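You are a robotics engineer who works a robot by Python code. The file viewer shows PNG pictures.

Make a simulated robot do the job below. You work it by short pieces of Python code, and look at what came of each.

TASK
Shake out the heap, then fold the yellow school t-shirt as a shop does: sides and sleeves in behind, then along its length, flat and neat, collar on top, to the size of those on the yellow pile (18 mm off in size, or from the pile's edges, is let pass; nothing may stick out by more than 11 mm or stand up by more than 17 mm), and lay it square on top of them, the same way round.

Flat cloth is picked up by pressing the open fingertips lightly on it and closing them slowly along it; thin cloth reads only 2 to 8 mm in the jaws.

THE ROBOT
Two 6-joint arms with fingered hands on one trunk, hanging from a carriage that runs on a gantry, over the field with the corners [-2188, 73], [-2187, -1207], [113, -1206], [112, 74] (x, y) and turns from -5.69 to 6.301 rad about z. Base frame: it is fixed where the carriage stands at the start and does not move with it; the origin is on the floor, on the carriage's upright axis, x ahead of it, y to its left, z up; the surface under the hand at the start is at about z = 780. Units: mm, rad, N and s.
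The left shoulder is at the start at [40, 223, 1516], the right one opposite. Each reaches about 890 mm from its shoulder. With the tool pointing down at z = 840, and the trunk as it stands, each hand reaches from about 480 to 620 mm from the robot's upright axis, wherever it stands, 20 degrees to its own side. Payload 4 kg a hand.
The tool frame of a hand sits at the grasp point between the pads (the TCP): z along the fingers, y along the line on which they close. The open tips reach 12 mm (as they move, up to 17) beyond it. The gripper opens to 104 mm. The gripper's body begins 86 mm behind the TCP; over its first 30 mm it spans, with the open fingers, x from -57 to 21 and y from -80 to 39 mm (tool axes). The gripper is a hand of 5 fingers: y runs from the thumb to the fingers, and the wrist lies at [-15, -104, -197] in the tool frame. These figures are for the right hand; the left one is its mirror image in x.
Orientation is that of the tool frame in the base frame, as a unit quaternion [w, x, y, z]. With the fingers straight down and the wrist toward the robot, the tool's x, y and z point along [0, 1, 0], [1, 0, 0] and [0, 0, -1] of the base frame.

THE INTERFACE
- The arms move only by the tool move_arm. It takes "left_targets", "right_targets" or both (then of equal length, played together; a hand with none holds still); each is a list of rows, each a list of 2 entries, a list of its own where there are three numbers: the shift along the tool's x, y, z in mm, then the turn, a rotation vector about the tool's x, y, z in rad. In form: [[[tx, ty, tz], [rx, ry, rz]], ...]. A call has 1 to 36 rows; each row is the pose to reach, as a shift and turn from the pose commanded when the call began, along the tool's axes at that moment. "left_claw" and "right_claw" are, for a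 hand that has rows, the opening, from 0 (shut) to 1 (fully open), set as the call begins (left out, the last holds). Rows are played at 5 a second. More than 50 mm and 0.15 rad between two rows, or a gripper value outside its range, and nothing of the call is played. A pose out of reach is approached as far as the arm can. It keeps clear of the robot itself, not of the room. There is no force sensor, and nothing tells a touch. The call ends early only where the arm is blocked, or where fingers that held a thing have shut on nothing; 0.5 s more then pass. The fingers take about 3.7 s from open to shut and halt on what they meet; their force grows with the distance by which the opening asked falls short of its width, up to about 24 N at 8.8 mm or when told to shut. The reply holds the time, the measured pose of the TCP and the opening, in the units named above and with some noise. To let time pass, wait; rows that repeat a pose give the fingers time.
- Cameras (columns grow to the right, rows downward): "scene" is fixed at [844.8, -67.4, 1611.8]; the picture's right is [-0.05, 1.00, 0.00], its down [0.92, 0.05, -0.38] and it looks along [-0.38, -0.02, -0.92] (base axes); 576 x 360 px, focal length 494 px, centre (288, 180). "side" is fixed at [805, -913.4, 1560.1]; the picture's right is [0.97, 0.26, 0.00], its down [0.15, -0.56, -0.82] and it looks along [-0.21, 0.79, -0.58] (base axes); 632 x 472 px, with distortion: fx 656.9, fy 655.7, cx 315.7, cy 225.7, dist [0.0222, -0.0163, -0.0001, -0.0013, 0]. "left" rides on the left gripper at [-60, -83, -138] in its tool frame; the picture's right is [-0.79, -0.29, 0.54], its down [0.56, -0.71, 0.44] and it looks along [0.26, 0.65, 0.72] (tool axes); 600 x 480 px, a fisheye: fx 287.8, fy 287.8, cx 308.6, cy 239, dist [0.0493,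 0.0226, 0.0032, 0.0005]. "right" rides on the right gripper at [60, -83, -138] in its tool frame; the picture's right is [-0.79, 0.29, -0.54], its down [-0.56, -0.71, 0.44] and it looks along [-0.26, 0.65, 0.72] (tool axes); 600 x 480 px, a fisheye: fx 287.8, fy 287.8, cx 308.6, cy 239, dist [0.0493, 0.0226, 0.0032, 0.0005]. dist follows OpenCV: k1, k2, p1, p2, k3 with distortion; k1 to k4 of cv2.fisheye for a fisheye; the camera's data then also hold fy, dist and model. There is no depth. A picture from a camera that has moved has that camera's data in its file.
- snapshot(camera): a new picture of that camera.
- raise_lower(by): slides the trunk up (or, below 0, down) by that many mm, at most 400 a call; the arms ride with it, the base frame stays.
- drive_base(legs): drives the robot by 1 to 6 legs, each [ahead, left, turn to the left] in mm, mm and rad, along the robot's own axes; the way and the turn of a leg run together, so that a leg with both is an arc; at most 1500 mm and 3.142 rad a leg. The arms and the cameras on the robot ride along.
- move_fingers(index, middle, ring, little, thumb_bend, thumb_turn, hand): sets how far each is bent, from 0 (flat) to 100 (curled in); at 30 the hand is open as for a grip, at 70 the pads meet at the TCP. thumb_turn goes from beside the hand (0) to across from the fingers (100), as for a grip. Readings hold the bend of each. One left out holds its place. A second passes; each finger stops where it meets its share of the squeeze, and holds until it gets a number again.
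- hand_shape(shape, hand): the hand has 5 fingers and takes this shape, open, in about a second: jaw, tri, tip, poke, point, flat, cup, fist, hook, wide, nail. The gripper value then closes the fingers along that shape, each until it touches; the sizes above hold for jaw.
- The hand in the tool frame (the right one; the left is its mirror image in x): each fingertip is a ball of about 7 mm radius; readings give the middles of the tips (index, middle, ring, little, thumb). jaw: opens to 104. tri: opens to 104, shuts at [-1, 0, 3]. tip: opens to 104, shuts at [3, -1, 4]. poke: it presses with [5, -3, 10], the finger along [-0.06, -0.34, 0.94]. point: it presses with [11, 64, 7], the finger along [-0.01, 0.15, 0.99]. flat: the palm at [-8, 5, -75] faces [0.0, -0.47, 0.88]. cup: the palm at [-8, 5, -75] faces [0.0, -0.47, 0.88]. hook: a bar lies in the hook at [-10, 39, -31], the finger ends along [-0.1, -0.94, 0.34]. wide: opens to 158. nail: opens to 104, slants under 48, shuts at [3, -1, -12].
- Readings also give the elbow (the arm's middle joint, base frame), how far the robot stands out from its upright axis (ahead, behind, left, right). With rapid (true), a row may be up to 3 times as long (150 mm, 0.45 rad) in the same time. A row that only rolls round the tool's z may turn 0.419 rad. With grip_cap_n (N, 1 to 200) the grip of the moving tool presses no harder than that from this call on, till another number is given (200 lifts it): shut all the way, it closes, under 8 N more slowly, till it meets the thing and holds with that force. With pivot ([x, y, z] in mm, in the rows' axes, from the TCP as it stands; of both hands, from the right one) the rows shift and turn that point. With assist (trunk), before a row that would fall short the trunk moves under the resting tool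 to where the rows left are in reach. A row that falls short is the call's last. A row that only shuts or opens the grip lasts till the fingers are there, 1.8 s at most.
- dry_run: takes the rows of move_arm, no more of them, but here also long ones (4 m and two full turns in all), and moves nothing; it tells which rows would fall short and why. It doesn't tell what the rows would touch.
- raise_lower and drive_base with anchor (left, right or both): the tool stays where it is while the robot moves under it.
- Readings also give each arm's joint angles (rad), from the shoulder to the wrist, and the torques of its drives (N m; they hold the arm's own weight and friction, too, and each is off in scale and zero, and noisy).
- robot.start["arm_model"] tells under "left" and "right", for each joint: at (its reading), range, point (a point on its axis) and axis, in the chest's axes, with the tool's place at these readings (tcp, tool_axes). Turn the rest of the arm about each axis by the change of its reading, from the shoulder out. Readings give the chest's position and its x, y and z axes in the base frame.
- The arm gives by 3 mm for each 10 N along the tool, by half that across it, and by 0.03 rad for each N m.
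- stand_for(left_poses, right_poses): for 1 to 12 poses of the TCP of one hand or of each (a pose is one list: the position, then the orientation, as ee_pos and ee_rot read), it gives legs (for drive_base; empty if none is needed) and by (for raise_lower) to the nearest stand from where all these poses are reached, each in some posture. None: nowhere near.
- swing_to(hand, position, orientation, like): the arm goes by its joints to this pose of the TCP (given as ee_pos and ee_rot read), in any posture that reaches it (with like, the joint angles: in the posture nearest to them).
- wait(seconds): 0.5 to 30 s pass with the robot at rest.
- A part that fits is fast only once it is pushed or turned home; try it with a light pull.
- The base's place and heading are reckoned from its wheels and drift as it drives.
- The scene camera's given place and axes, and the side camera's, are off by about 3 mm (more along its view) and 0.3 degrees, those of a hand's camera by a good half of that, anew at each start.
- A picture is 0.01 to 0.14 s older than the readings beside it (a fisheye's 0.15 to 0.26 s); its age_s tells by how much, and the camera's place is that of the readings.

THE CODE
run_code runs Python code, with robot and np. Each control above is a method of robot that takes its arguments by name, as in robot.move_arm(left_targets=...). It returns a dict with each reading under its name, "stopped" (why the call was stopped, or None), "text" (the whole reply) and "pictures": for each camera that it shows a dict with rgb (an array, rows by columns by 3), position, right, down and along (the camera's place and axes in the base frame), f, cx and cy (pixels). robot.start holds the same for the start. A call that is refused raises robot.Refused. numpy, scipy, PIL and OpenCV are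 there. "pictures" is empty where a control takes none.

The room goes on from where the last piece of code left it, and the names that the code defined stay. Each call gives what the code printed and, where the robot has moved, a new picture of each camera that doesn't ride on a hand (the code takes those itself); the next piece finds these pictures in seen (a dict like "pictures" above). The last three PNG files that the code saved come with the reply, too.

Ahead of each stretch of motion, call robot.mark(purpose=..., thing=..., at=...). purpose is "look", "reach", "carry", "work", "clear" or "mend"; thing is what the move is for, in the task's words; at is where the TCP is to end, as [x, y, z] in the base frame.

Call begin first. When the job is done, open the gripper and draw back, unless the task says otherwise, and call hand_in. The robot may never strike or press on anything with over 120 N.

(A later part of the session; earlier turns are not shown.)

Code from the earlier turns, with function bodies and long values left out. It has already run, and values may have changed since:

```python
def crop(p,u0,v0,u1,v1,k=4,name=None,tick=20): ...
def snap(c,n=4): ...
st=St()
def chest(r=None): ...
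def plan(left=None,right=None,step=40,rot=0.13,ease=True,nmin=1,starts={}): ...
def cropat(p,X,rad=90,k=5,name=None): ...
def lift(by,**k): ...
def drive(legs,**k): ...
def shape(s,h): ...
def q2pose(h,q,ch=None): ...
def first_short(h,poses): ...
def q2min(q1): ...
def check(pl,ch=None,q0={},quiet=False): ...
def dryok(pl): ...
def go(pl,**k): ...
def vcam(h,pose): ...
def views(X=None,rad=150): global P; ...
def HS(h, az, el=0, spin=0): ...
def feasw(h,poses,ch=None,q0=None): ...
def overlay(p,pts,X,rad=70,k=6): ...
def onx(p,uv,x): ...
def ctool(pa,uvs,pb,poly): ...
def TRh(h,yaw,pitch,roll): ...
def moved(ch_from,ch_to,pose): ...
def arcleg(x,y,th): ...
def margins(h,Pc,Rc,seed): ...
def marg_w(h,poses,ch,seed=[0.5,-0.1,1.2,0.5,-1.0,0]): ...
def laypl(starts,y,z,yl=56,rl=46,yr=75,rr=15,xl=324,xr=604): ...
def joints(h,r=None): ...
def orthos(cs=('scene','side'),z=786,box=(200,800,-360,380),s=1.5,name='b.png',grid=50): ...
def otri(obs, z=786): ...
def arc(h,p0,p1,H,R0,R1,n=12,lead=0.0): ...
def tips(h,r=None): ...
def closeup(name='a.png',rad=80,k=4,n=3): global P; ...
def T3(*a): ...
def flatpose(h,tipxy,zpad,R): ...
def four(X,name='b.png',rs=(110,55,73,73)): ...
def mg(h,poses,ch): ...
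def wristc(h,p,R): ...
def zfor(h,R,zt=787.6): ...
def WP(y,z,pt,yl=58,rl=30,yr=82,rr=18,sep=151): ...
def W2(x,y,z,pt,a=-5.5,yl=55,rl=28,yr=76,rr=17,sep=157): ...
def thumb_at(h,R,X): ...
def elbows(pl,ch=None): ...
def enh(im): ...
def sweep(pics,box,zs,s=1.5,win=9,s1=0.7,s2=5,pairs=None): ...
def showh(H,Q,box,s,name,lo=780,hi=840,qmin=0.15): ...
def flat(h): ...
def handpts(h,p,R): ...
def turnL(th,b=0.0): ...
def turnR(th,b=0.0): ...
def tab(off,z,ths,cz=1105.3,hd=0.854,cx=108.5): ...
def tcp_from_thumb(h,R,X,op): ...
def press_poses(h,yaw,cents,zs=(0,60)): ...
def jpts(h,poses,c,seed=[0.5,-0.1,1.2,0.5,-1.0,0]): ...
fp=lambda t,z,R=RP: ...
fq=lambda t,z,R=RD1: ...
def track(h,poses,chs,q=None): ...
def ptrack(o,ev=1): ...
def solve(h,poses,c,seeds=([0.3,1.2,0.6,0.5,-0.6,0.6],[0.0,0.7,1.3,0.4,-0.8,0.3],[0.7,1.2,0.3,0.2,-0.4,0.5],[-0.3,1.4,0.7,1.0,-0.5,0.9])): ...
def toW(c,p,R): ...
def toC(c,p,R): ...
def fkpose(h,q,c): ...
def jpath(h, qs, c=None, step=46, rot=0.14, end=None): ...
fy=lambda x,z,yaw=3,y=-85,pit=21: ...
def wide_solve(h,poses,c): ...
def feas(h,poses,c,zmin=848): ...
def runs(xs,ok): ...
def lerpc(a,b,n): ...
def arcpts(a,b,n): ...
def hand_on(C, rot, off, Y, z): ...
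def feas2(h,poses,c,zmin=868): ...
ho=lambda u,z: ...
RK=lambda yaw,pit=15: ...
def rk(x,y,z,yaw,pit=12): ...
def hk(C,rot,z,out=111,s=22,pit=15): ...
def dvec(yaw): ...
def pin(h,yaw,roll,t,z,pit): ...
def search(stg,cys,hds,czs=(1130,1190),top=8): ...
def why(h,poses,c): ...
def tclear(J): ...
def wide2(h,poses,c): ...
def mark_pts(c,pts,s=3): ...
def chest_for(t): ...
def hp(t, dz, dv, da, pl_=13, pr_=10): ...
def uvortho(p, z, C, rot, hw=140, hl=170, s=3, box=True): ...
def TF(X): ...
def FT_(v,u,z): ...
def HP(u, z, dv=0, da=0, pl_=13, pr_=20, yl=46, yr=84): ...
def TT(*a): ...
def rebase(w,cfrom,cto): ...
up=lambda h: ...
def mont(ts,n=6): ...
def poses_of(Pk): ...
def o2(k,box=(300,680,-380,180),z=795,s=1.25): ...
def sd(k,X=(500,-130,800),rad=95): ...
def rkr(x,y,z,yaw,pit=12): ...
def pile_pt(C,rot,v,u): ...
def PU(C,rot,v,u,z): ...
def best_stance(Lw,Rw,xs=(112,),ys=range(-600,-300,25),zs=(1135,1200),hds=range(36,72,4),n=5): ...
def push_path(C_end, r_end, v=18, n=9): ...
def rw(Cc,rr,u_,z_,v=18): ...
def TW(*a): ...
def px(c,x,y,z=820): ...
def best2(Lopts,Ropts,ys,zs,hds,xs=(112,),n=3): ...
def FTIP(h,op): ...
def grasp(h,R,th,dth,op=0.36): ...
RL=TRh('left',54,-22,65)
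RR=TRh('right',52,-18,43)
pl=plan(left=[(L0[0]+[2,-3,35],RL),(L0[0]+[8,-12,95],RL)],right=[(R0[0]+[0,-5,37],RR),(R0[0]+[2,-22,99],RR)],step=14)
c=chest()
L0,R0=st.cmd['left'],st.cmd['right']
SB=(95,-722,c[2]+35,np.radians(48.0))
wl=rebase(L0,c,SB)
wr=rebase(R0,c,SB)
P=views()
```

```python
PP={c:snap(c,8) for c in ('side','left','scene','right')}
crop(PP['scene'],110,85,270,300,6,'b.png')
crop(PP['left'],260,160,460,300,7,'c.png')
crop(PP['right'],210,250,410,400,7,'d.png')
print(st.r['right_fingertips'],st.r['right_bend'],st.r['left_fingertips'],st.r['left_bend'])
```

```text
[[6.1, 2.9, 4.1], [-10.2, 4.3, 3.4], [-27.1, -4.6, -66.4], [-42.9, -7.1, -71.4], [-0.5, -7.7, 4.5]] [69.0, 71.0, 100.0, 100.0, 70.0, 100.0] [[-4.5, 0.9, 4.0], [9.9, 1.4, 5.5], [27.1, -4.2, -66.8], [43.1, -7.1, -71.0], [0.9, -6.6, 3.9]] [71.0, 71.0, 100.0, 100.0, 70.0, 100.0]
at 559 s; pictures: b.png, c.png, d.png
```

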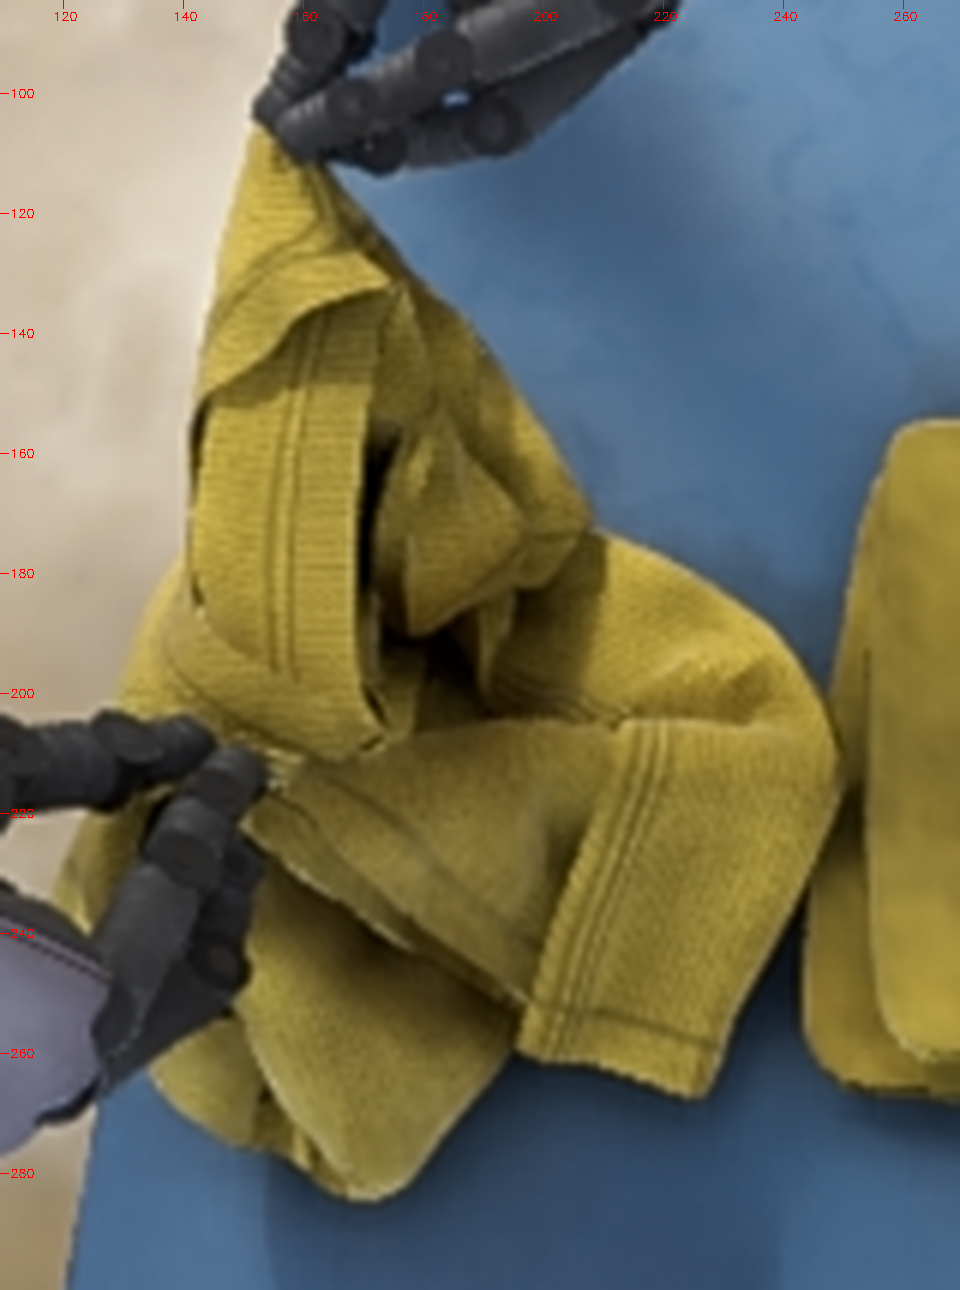

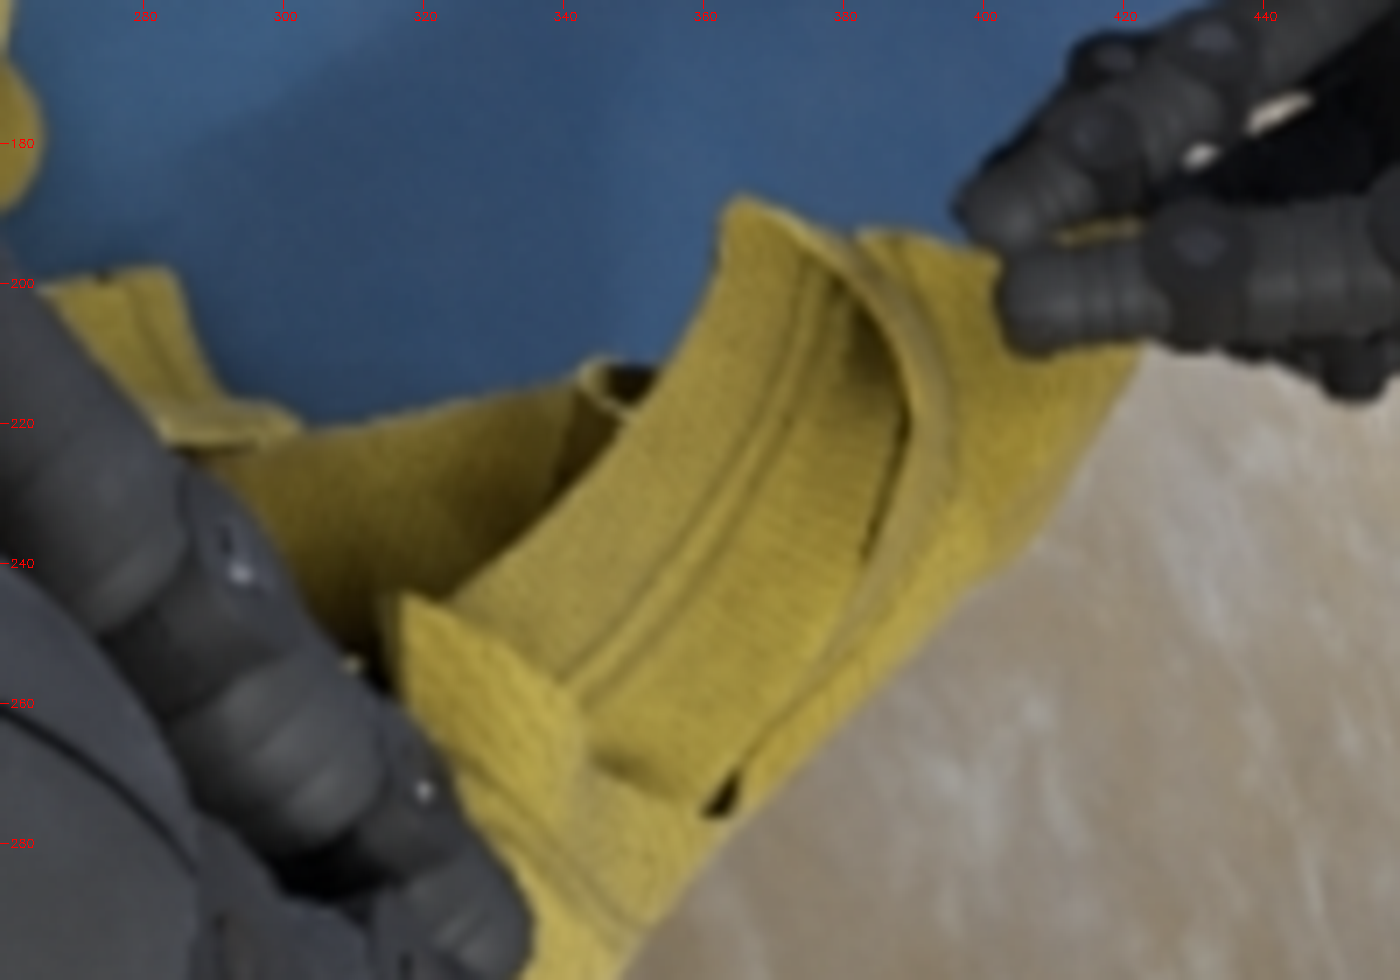

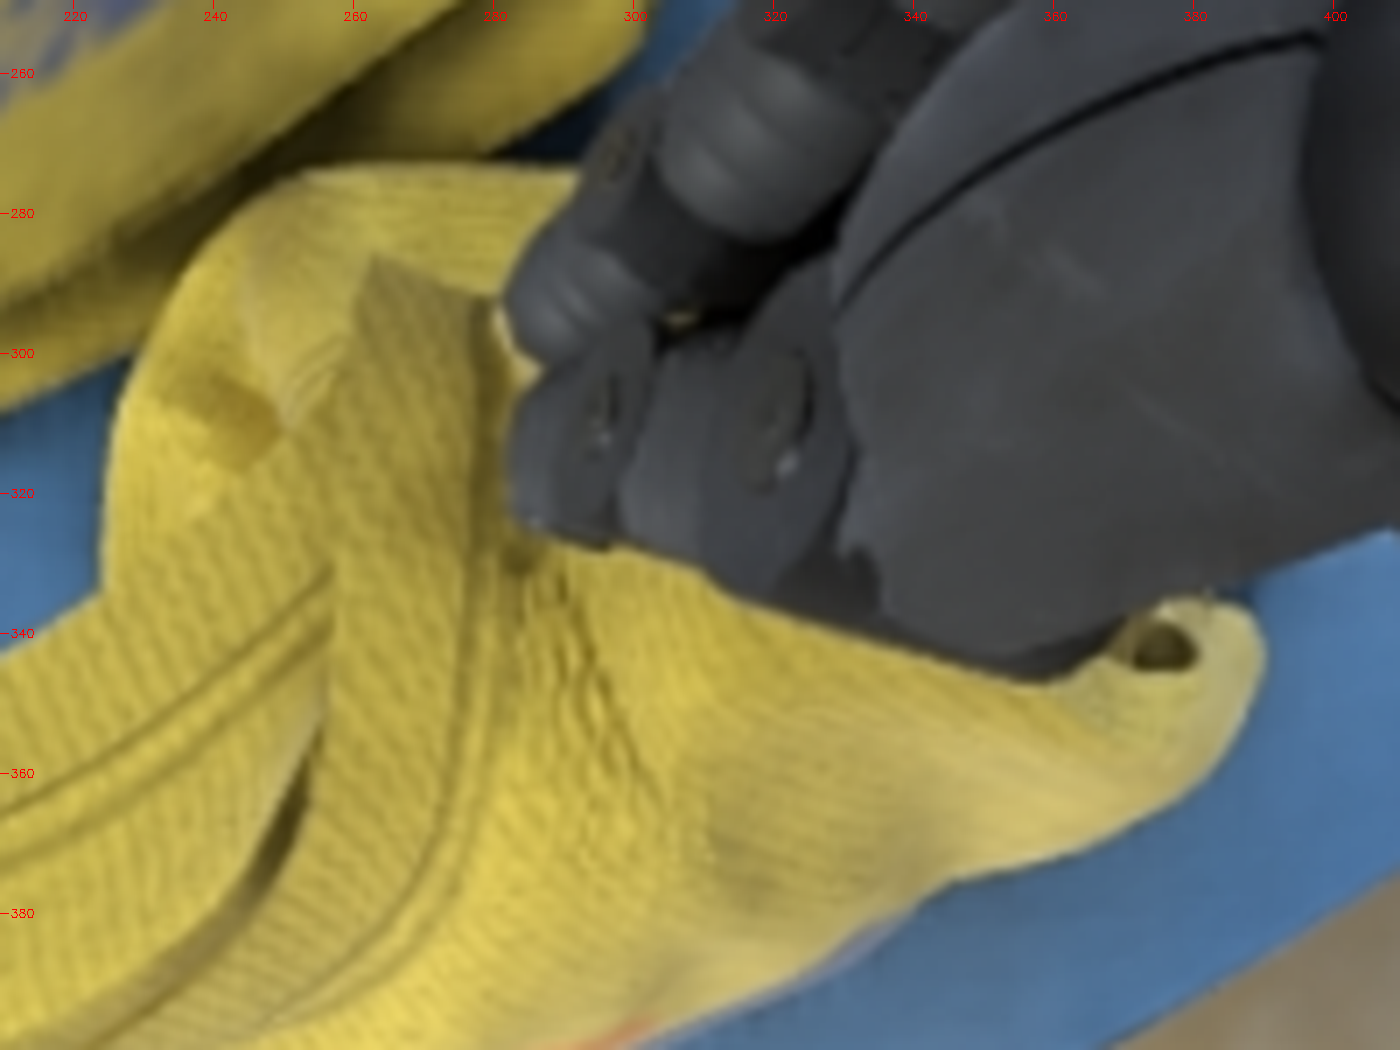

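```python
robot.mark(purpose='mend',thing='yellow t-shirt: free the hem corner from the right hand',at=[640.,-30.,852.])
r=drive([arcleg(110,-512,np.radians(50.0))])
L0,R0=st.cmd['left'],st.cmd['right']
pl=plan(left=[(L0[0]+[0,6,-118],L0[1])],right=[(R0[0]+[-2,6,-122],R0[1])],step=20)
elbows(pl)
r=go(pl)
P=views(); P82=P
orthos(z=835,box=(380,760,-360,160),s=2.0)
```

```text
t 561.3 stopped None chest [ 109.    -511.4   1170.1      0.871]
  left [468.3 -34.6 974.5] err [0. 0. 0.] rot err 0.000 w 0.0 q [ 0.59 -0.17  0.    1.8   0.62 -1.67  1.  ] elb [147.0, -212.0, 905.0]
  right [640.4 -29.6 973.7] err [0. 0. 0.] rot err 0.000 w 0.0 q [ 1.06 -0.06  0.    1.06  0.52 -1.6   0.56] elb [490.0, -370.0, 1027.0]
left elbow [[145, -214, 903], [139, -218, 897], [134, -221, 893], [129, -224, 888], [124, -227, 884], [119, -229, 881], [115, -231, 878], [113, -232, 877]]
right elbow [[489, -371, 1024], [487, -373, 1018], [485, -375, 1012], [483, -377, 1007], [482, -379, 1003], [480, -380, 1000], [480, -381, 998], [480, -381, 998]]
left n 8 maxerr 0.0  body 0.11@4 lim 0.23 |q5| 1.43 dq 0.04 elb y<-214 z>877 wr y<30 z>960 end [ 0.45 -0.13  1.62  0.66 -1.43  0.8 ]
right n 8 maxerr 0.0  body 0.33@6 lim 0.33 |q5| 1.34 dq 0.04 elb y<-371 z>998 wr y<-162 z>1011 end [ 0.96 -0.07  0.86  0.53 -1.34  0.41]
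t 563.9 stopped None chest [ 109.    -511.4   1170.1      0.871]
  left [468.4 -28.6 856.1] err [ 0.1  0.  -0.4] rot err 0.002 w 0.0 q [ 0.45 -0.13  0.    1.62  0.66 -1.43  0.8 ] elb [113.0, -232.0, 877.0]
  right [638.2 -24.  851.5] err [-0.2 -0.4 -0.2] rot err 0.003 w 0.0 q [ 0.96 -0.07  0.    0.86  0.53 -1.35  0.41] elb [479.0, -381.0, 997.0]
at 564 s; pictures: scene, side, a.png, b.png
```

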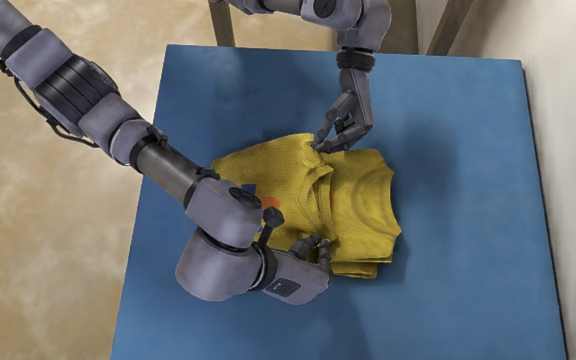

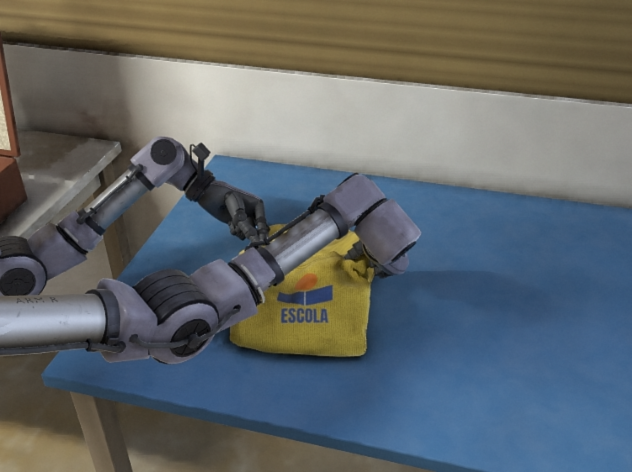

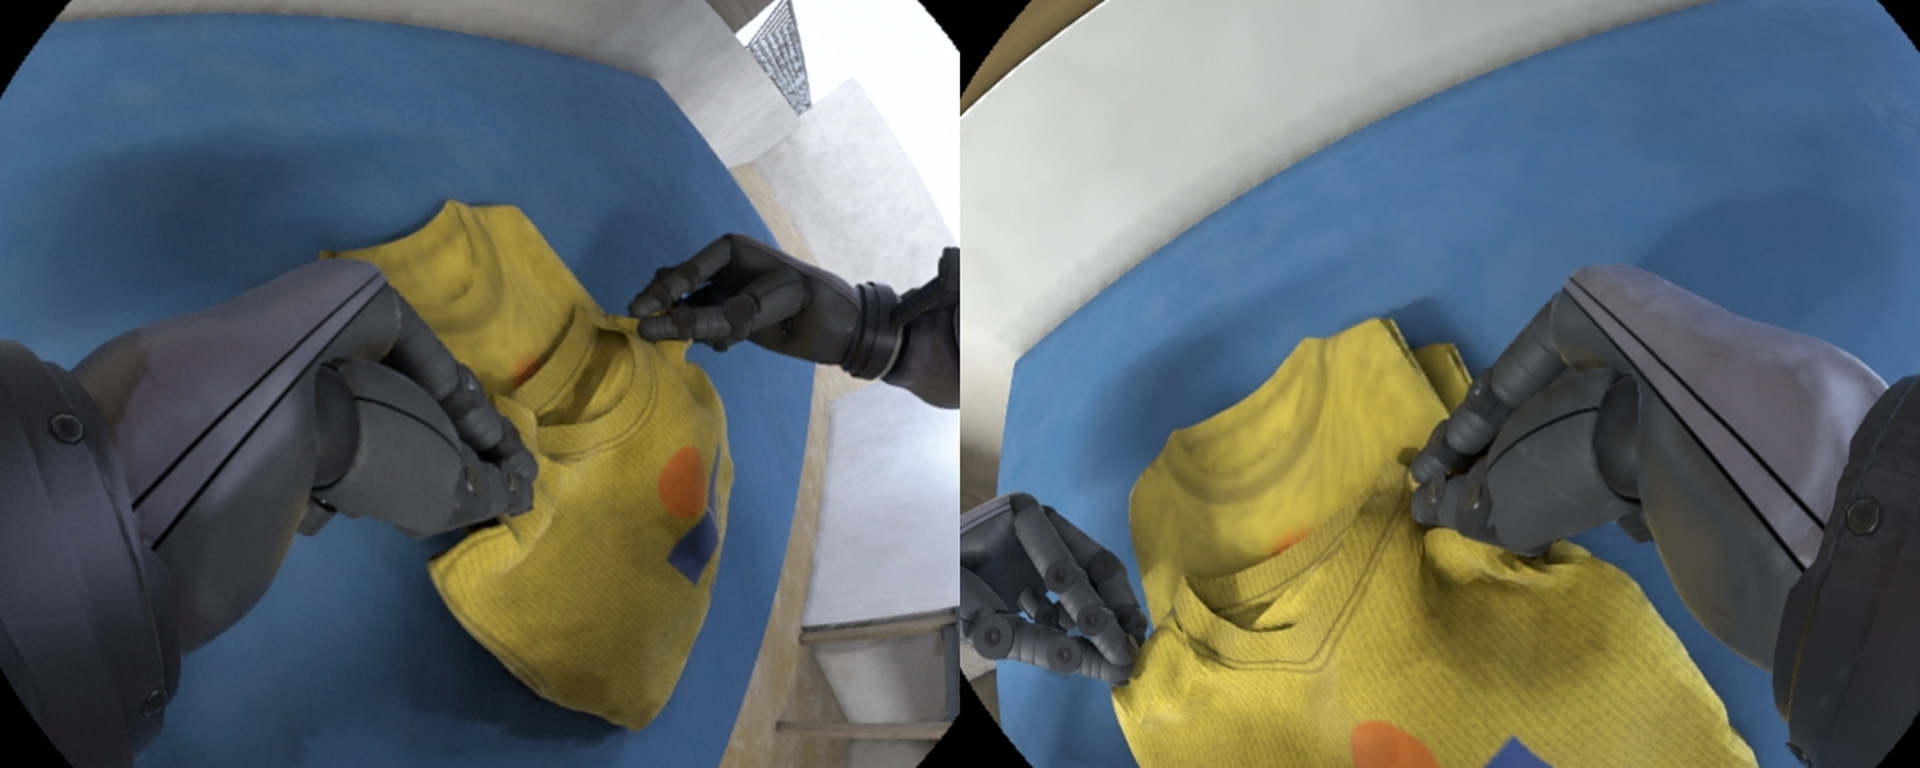

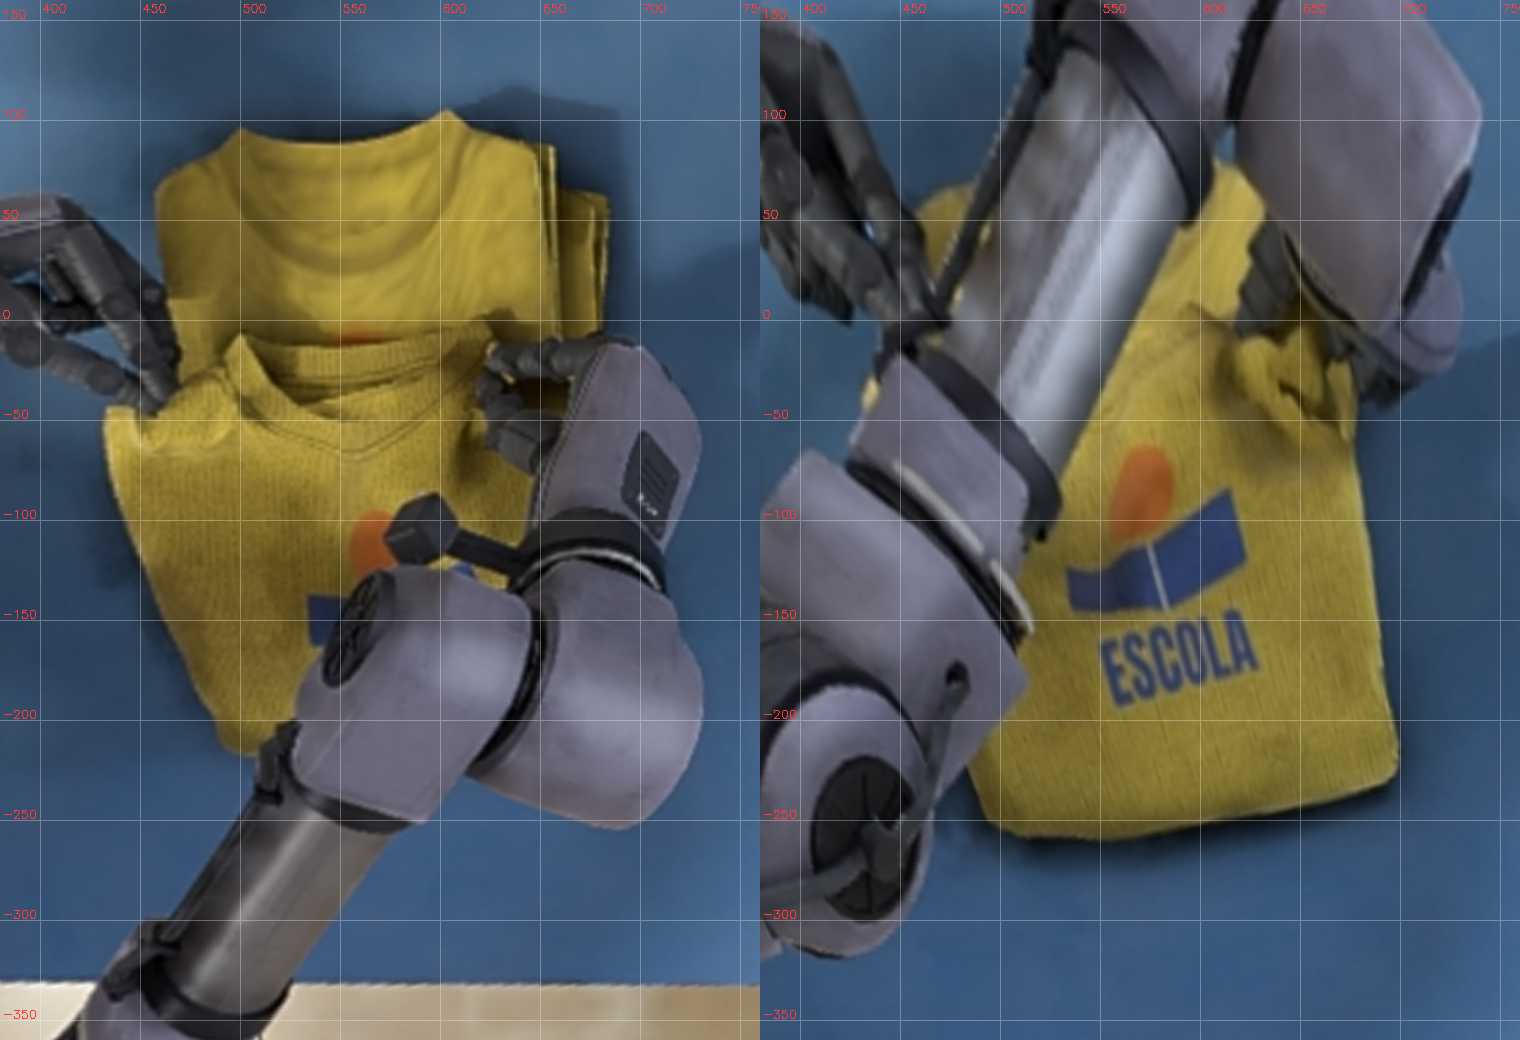

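```python
r=robot.move_fingers(middle=45,hand='right'); st.r=r; print(r['right_bend'],r['right_fingertips'])
r=robot.wait(seconds=1.0); st.r=r; print(r['right_bend'],r['right_fingertips'])
r=lift(90)
print(r['right_bend'],r['right_fingertips'])
P=views(); P83=P
crop(P['left'],260,140,480,320,6,'c.png'); cropat(P['scene'],(600,-40,900),rad=100,k=5,name='b.png')
```

```text
[67.0, 62.0, 100.0, 100.0, 70.0, 100.0] [[5.8, 4.9, 4.7], [-9.9, 17.8, 2.5], [-27.1, -4.6, -66.4], [-42.9, -7.1, -71.4], [-1.0, -6.3, 3.9]]
[67.0, 46.0, 100.0, 100.0, 70.0, 100.0] [[5.5, 4.1, 5.7], [-10.3, 39.0, 3.9], [-27.1, -4.6, -66.4], [-42.9, -7.1, -71.4], [-1.0, -6.3, 3.9]]
t 567.8 stopped None chest [ 108.8   -511.6   1260.       0.871]
  left [468.6 -29.5 945.2] err [0. 0. 0.] rot err 0.000 w 0.0 q [ 0.45 -0.14  0.    1.62  0.66 -1.43  0.8 ] elb [113.0, -232.0, 967.0]
  right [637.7 -24.1 940.7] err [0. 0. 0.] rot err 0.000 w 0.0 q [ 0.96 -0.07  0.    0.86  0.53 -1.34  0.41] elb [479.0, -381.0, 1087.0]
[68.0, 45.0, 100.0, 100.0, 70.0, 100.0] [[5.5, 4.1, 5.7], [-9.6, 40.1, 4.1], [-27.1, -4.6, -66.4], [-42.9, -7.1, -71.4], [-1.0, -6.3, 3.9]]
at 568 s; pictures: scene, side, a.png, c.png, b.png
```

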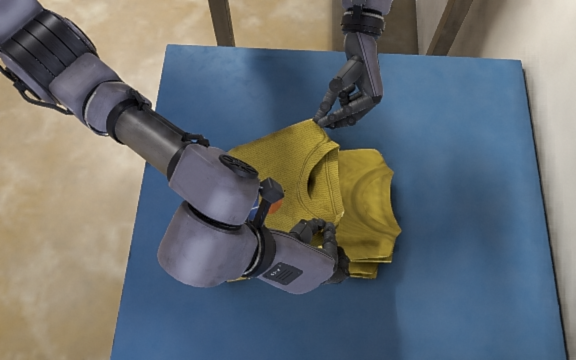

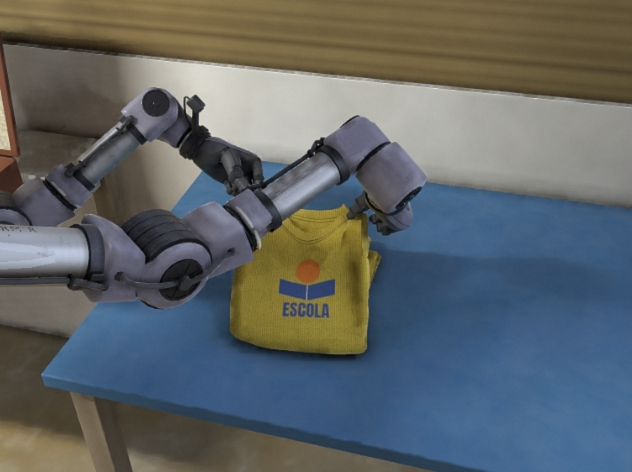

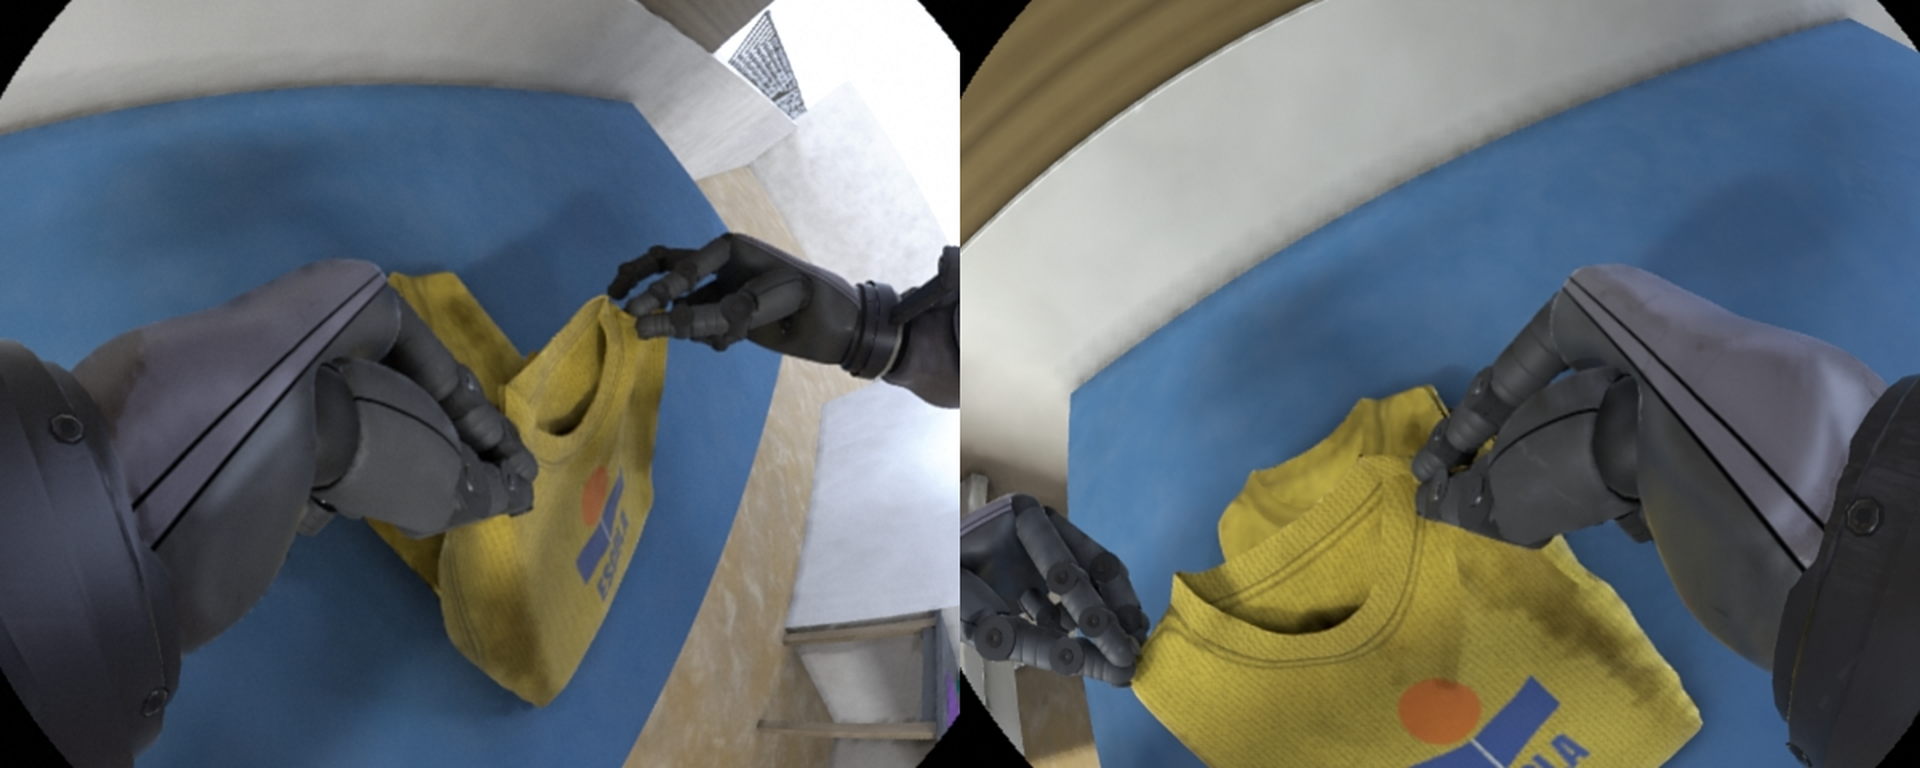

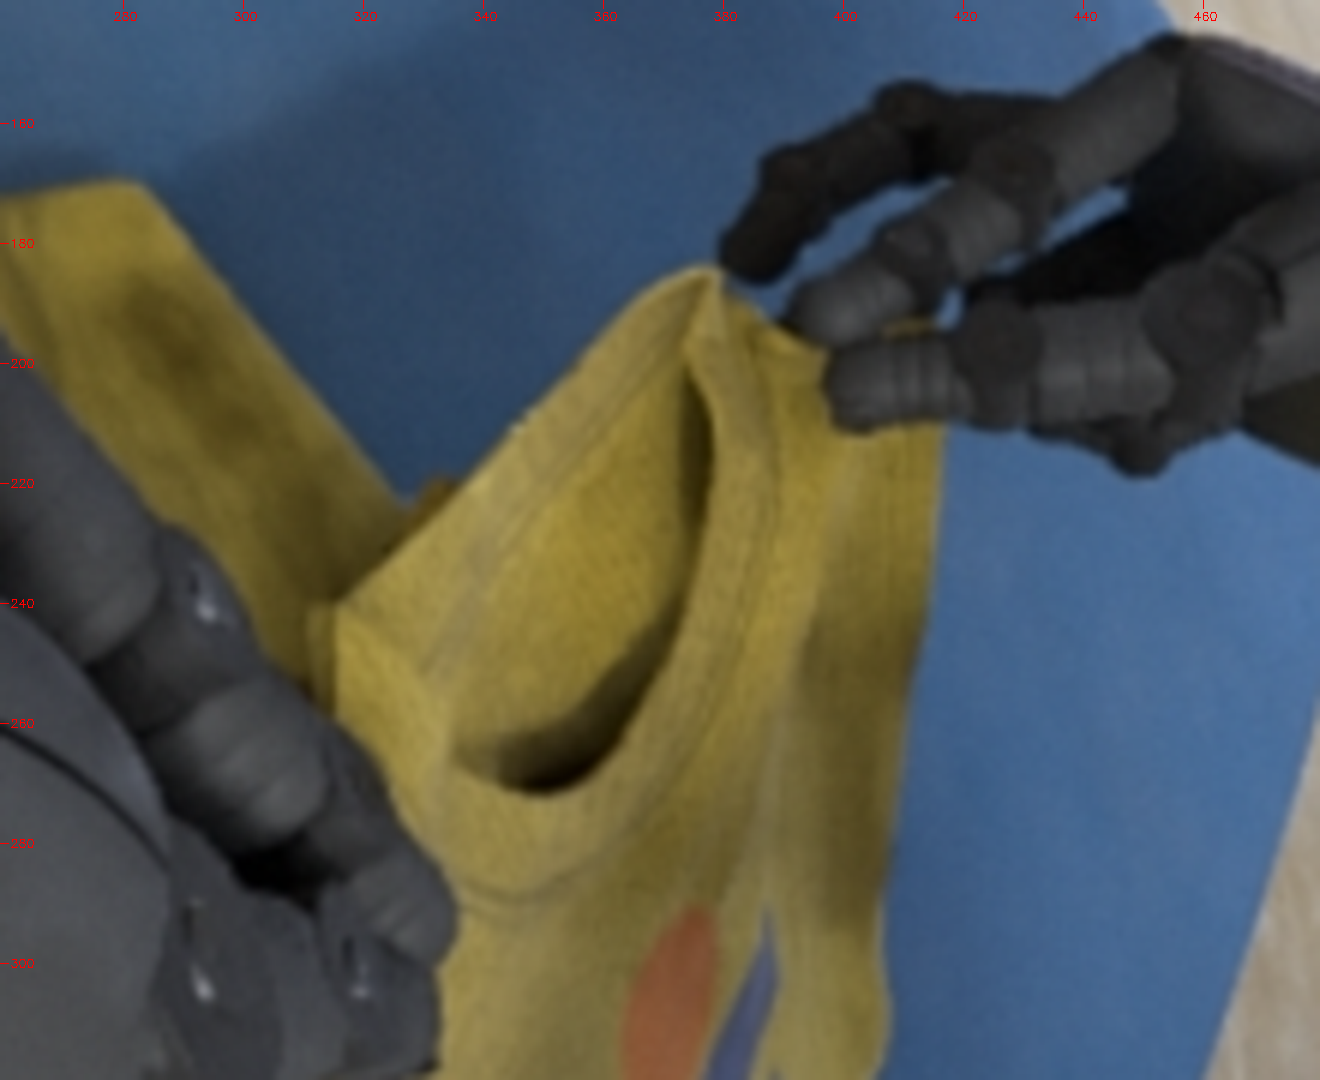

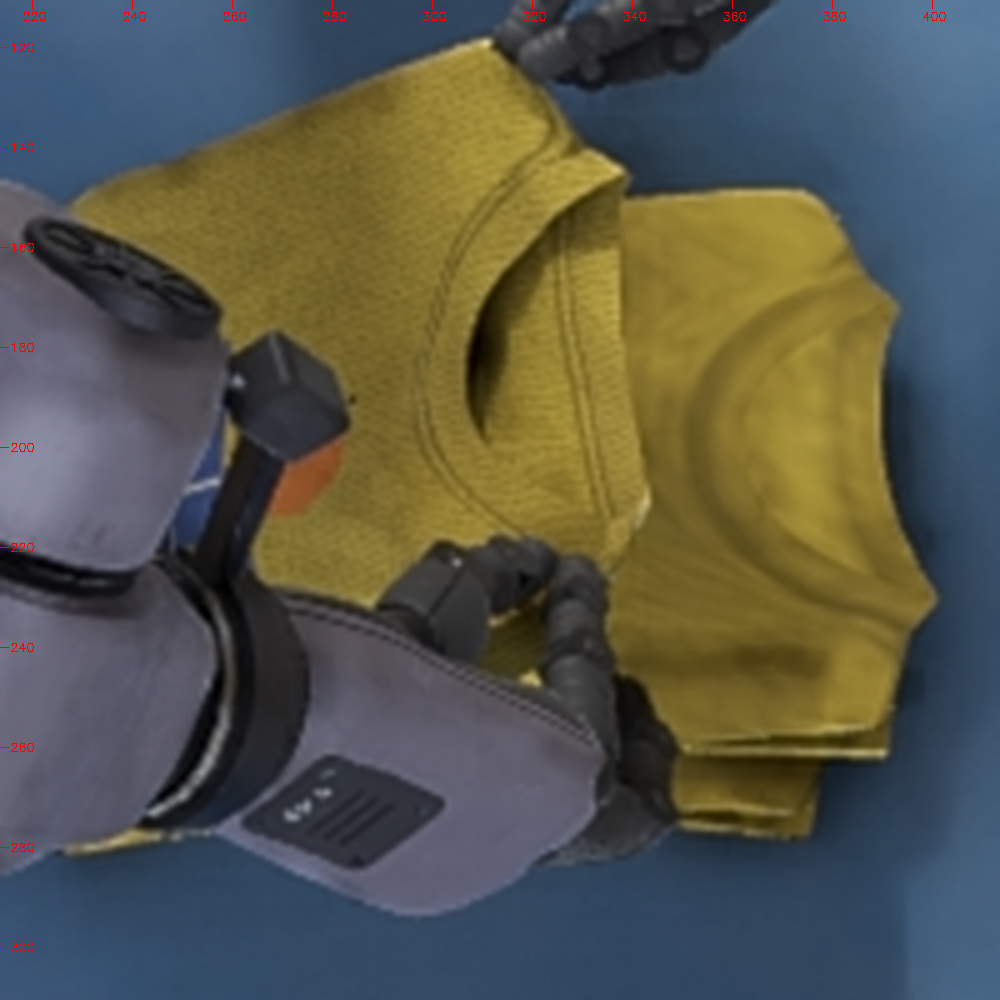

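```python
r=robot.move_fingers(middle=74,hand='right'); st.r=r; print(r['right_bend'])
r=lift(355); print(r['right_bend'],r['right_fingertips'])
P=views(); P84=P
```

```text
[67.0, 63.0, 100.0, 100.0, 70.0, 100.0]
t 574.0 stopped None chest [ 109.    -511.4   1615.       0.871]
  left [ 468.8  -29.1 1300.3] err [0. 0. 0.] rot err 0.000 w 0.0 q [ 0.45 -0.14  0.    1.62  0.66 -1.43  0.8 ] elb [113.0, -232.0, 1322.0]
  right [ 638.2  -24.2 1295.2] err [0. 0. 0.] rot err 0.000 w 0.0 q [ 0.96 -0.07  0.    0.86  0.53 -1.34  0.41] elb [479.0, -381.0, 1442.0]
[68.0, 71.0, 100.0, 100.0, 70.0, 100.0] [[6.3, 4.3, 4.7], [-9.7, 8.1, 1.5], [-27.1, -4.6, -66.4], [-42.9, -7.1, -71.4], [-1.0, -6.3, 3.9]]
at 574 s; pictures: scene, side, a.png
```

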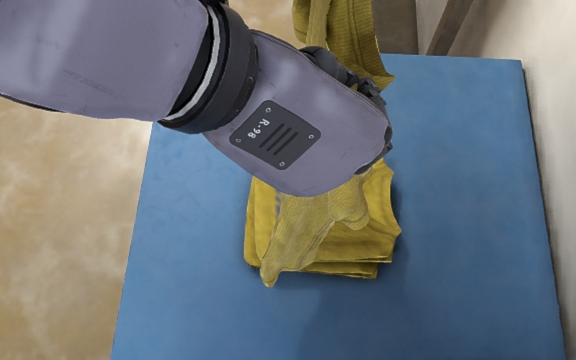

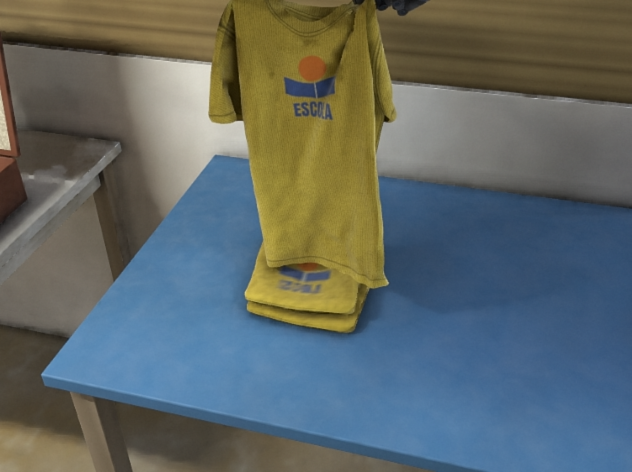

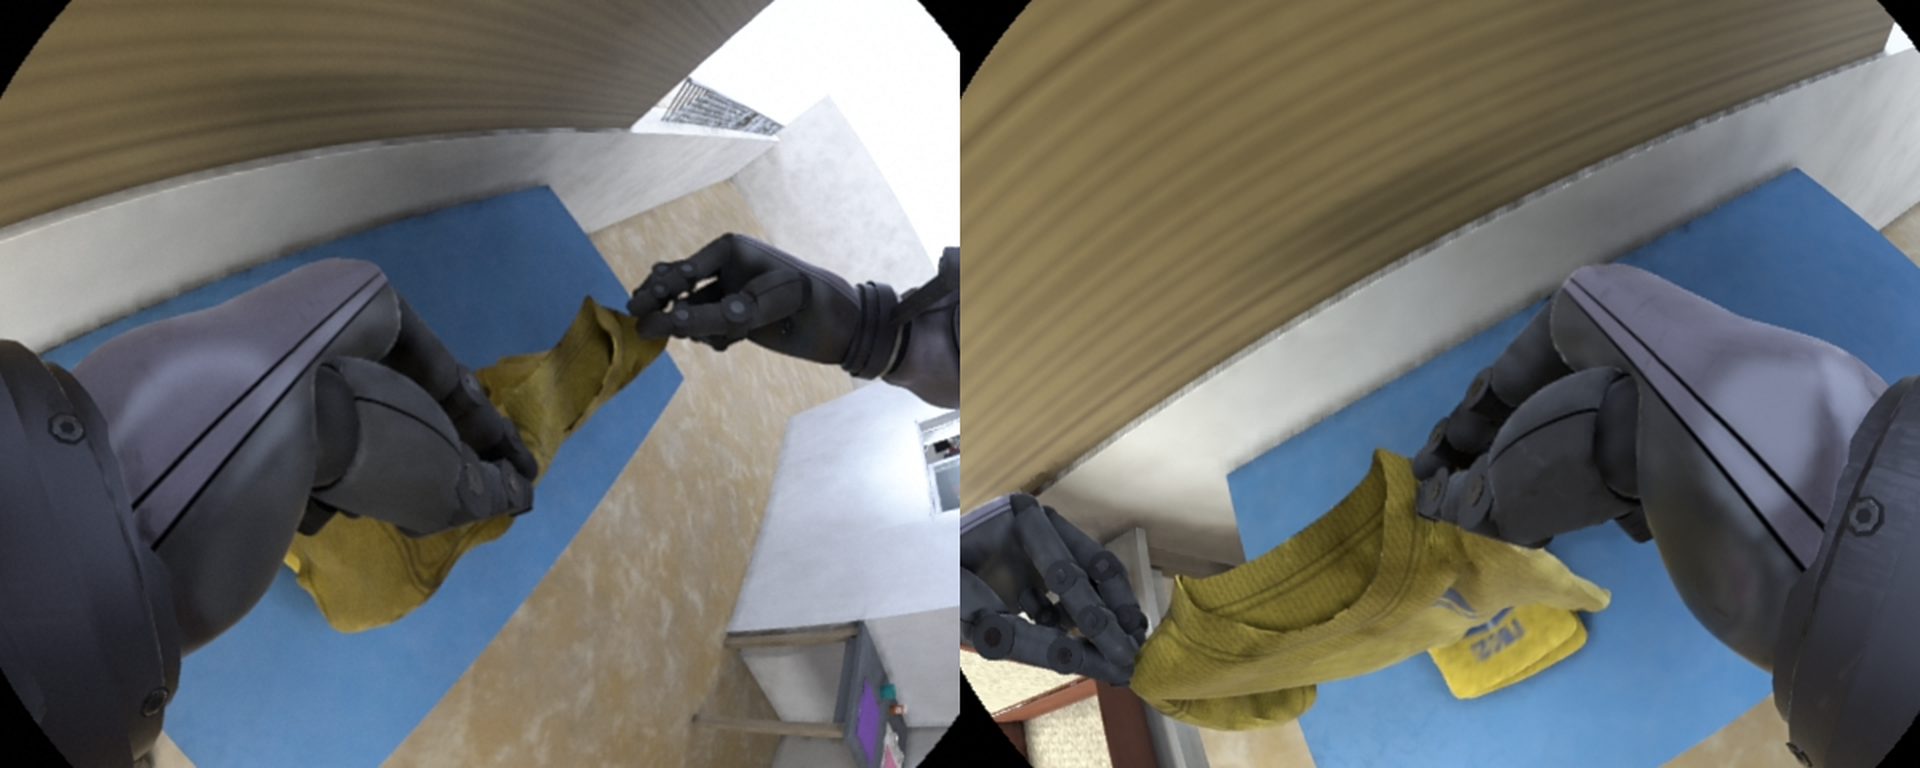

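```python
import inspect, time
views()
print(st.r.keys())
```

```text
dict_keys(['stopped', 'text', 'time_s', 'left_ee_pos', 'left_ee_rot', 'left_grip_width', 'left_shape', 'left_bend', 'left_fingertips', 'left_joint angles', 'left_joint torques', 'left_elbow', 'right_ee_pos', 'right_ee_rot', 'right_grip_width', 'right_shape', 'right_bend', 'right_fingertips', 'right_joint angles', 'right_joint torques', 'right_elbow', 'trunk travel left (down, up)', 'robot x, y, heading', 'stands out', 'chest position', 'chest axes', 'pictures'])
at 577 s; pictures: a.png
```

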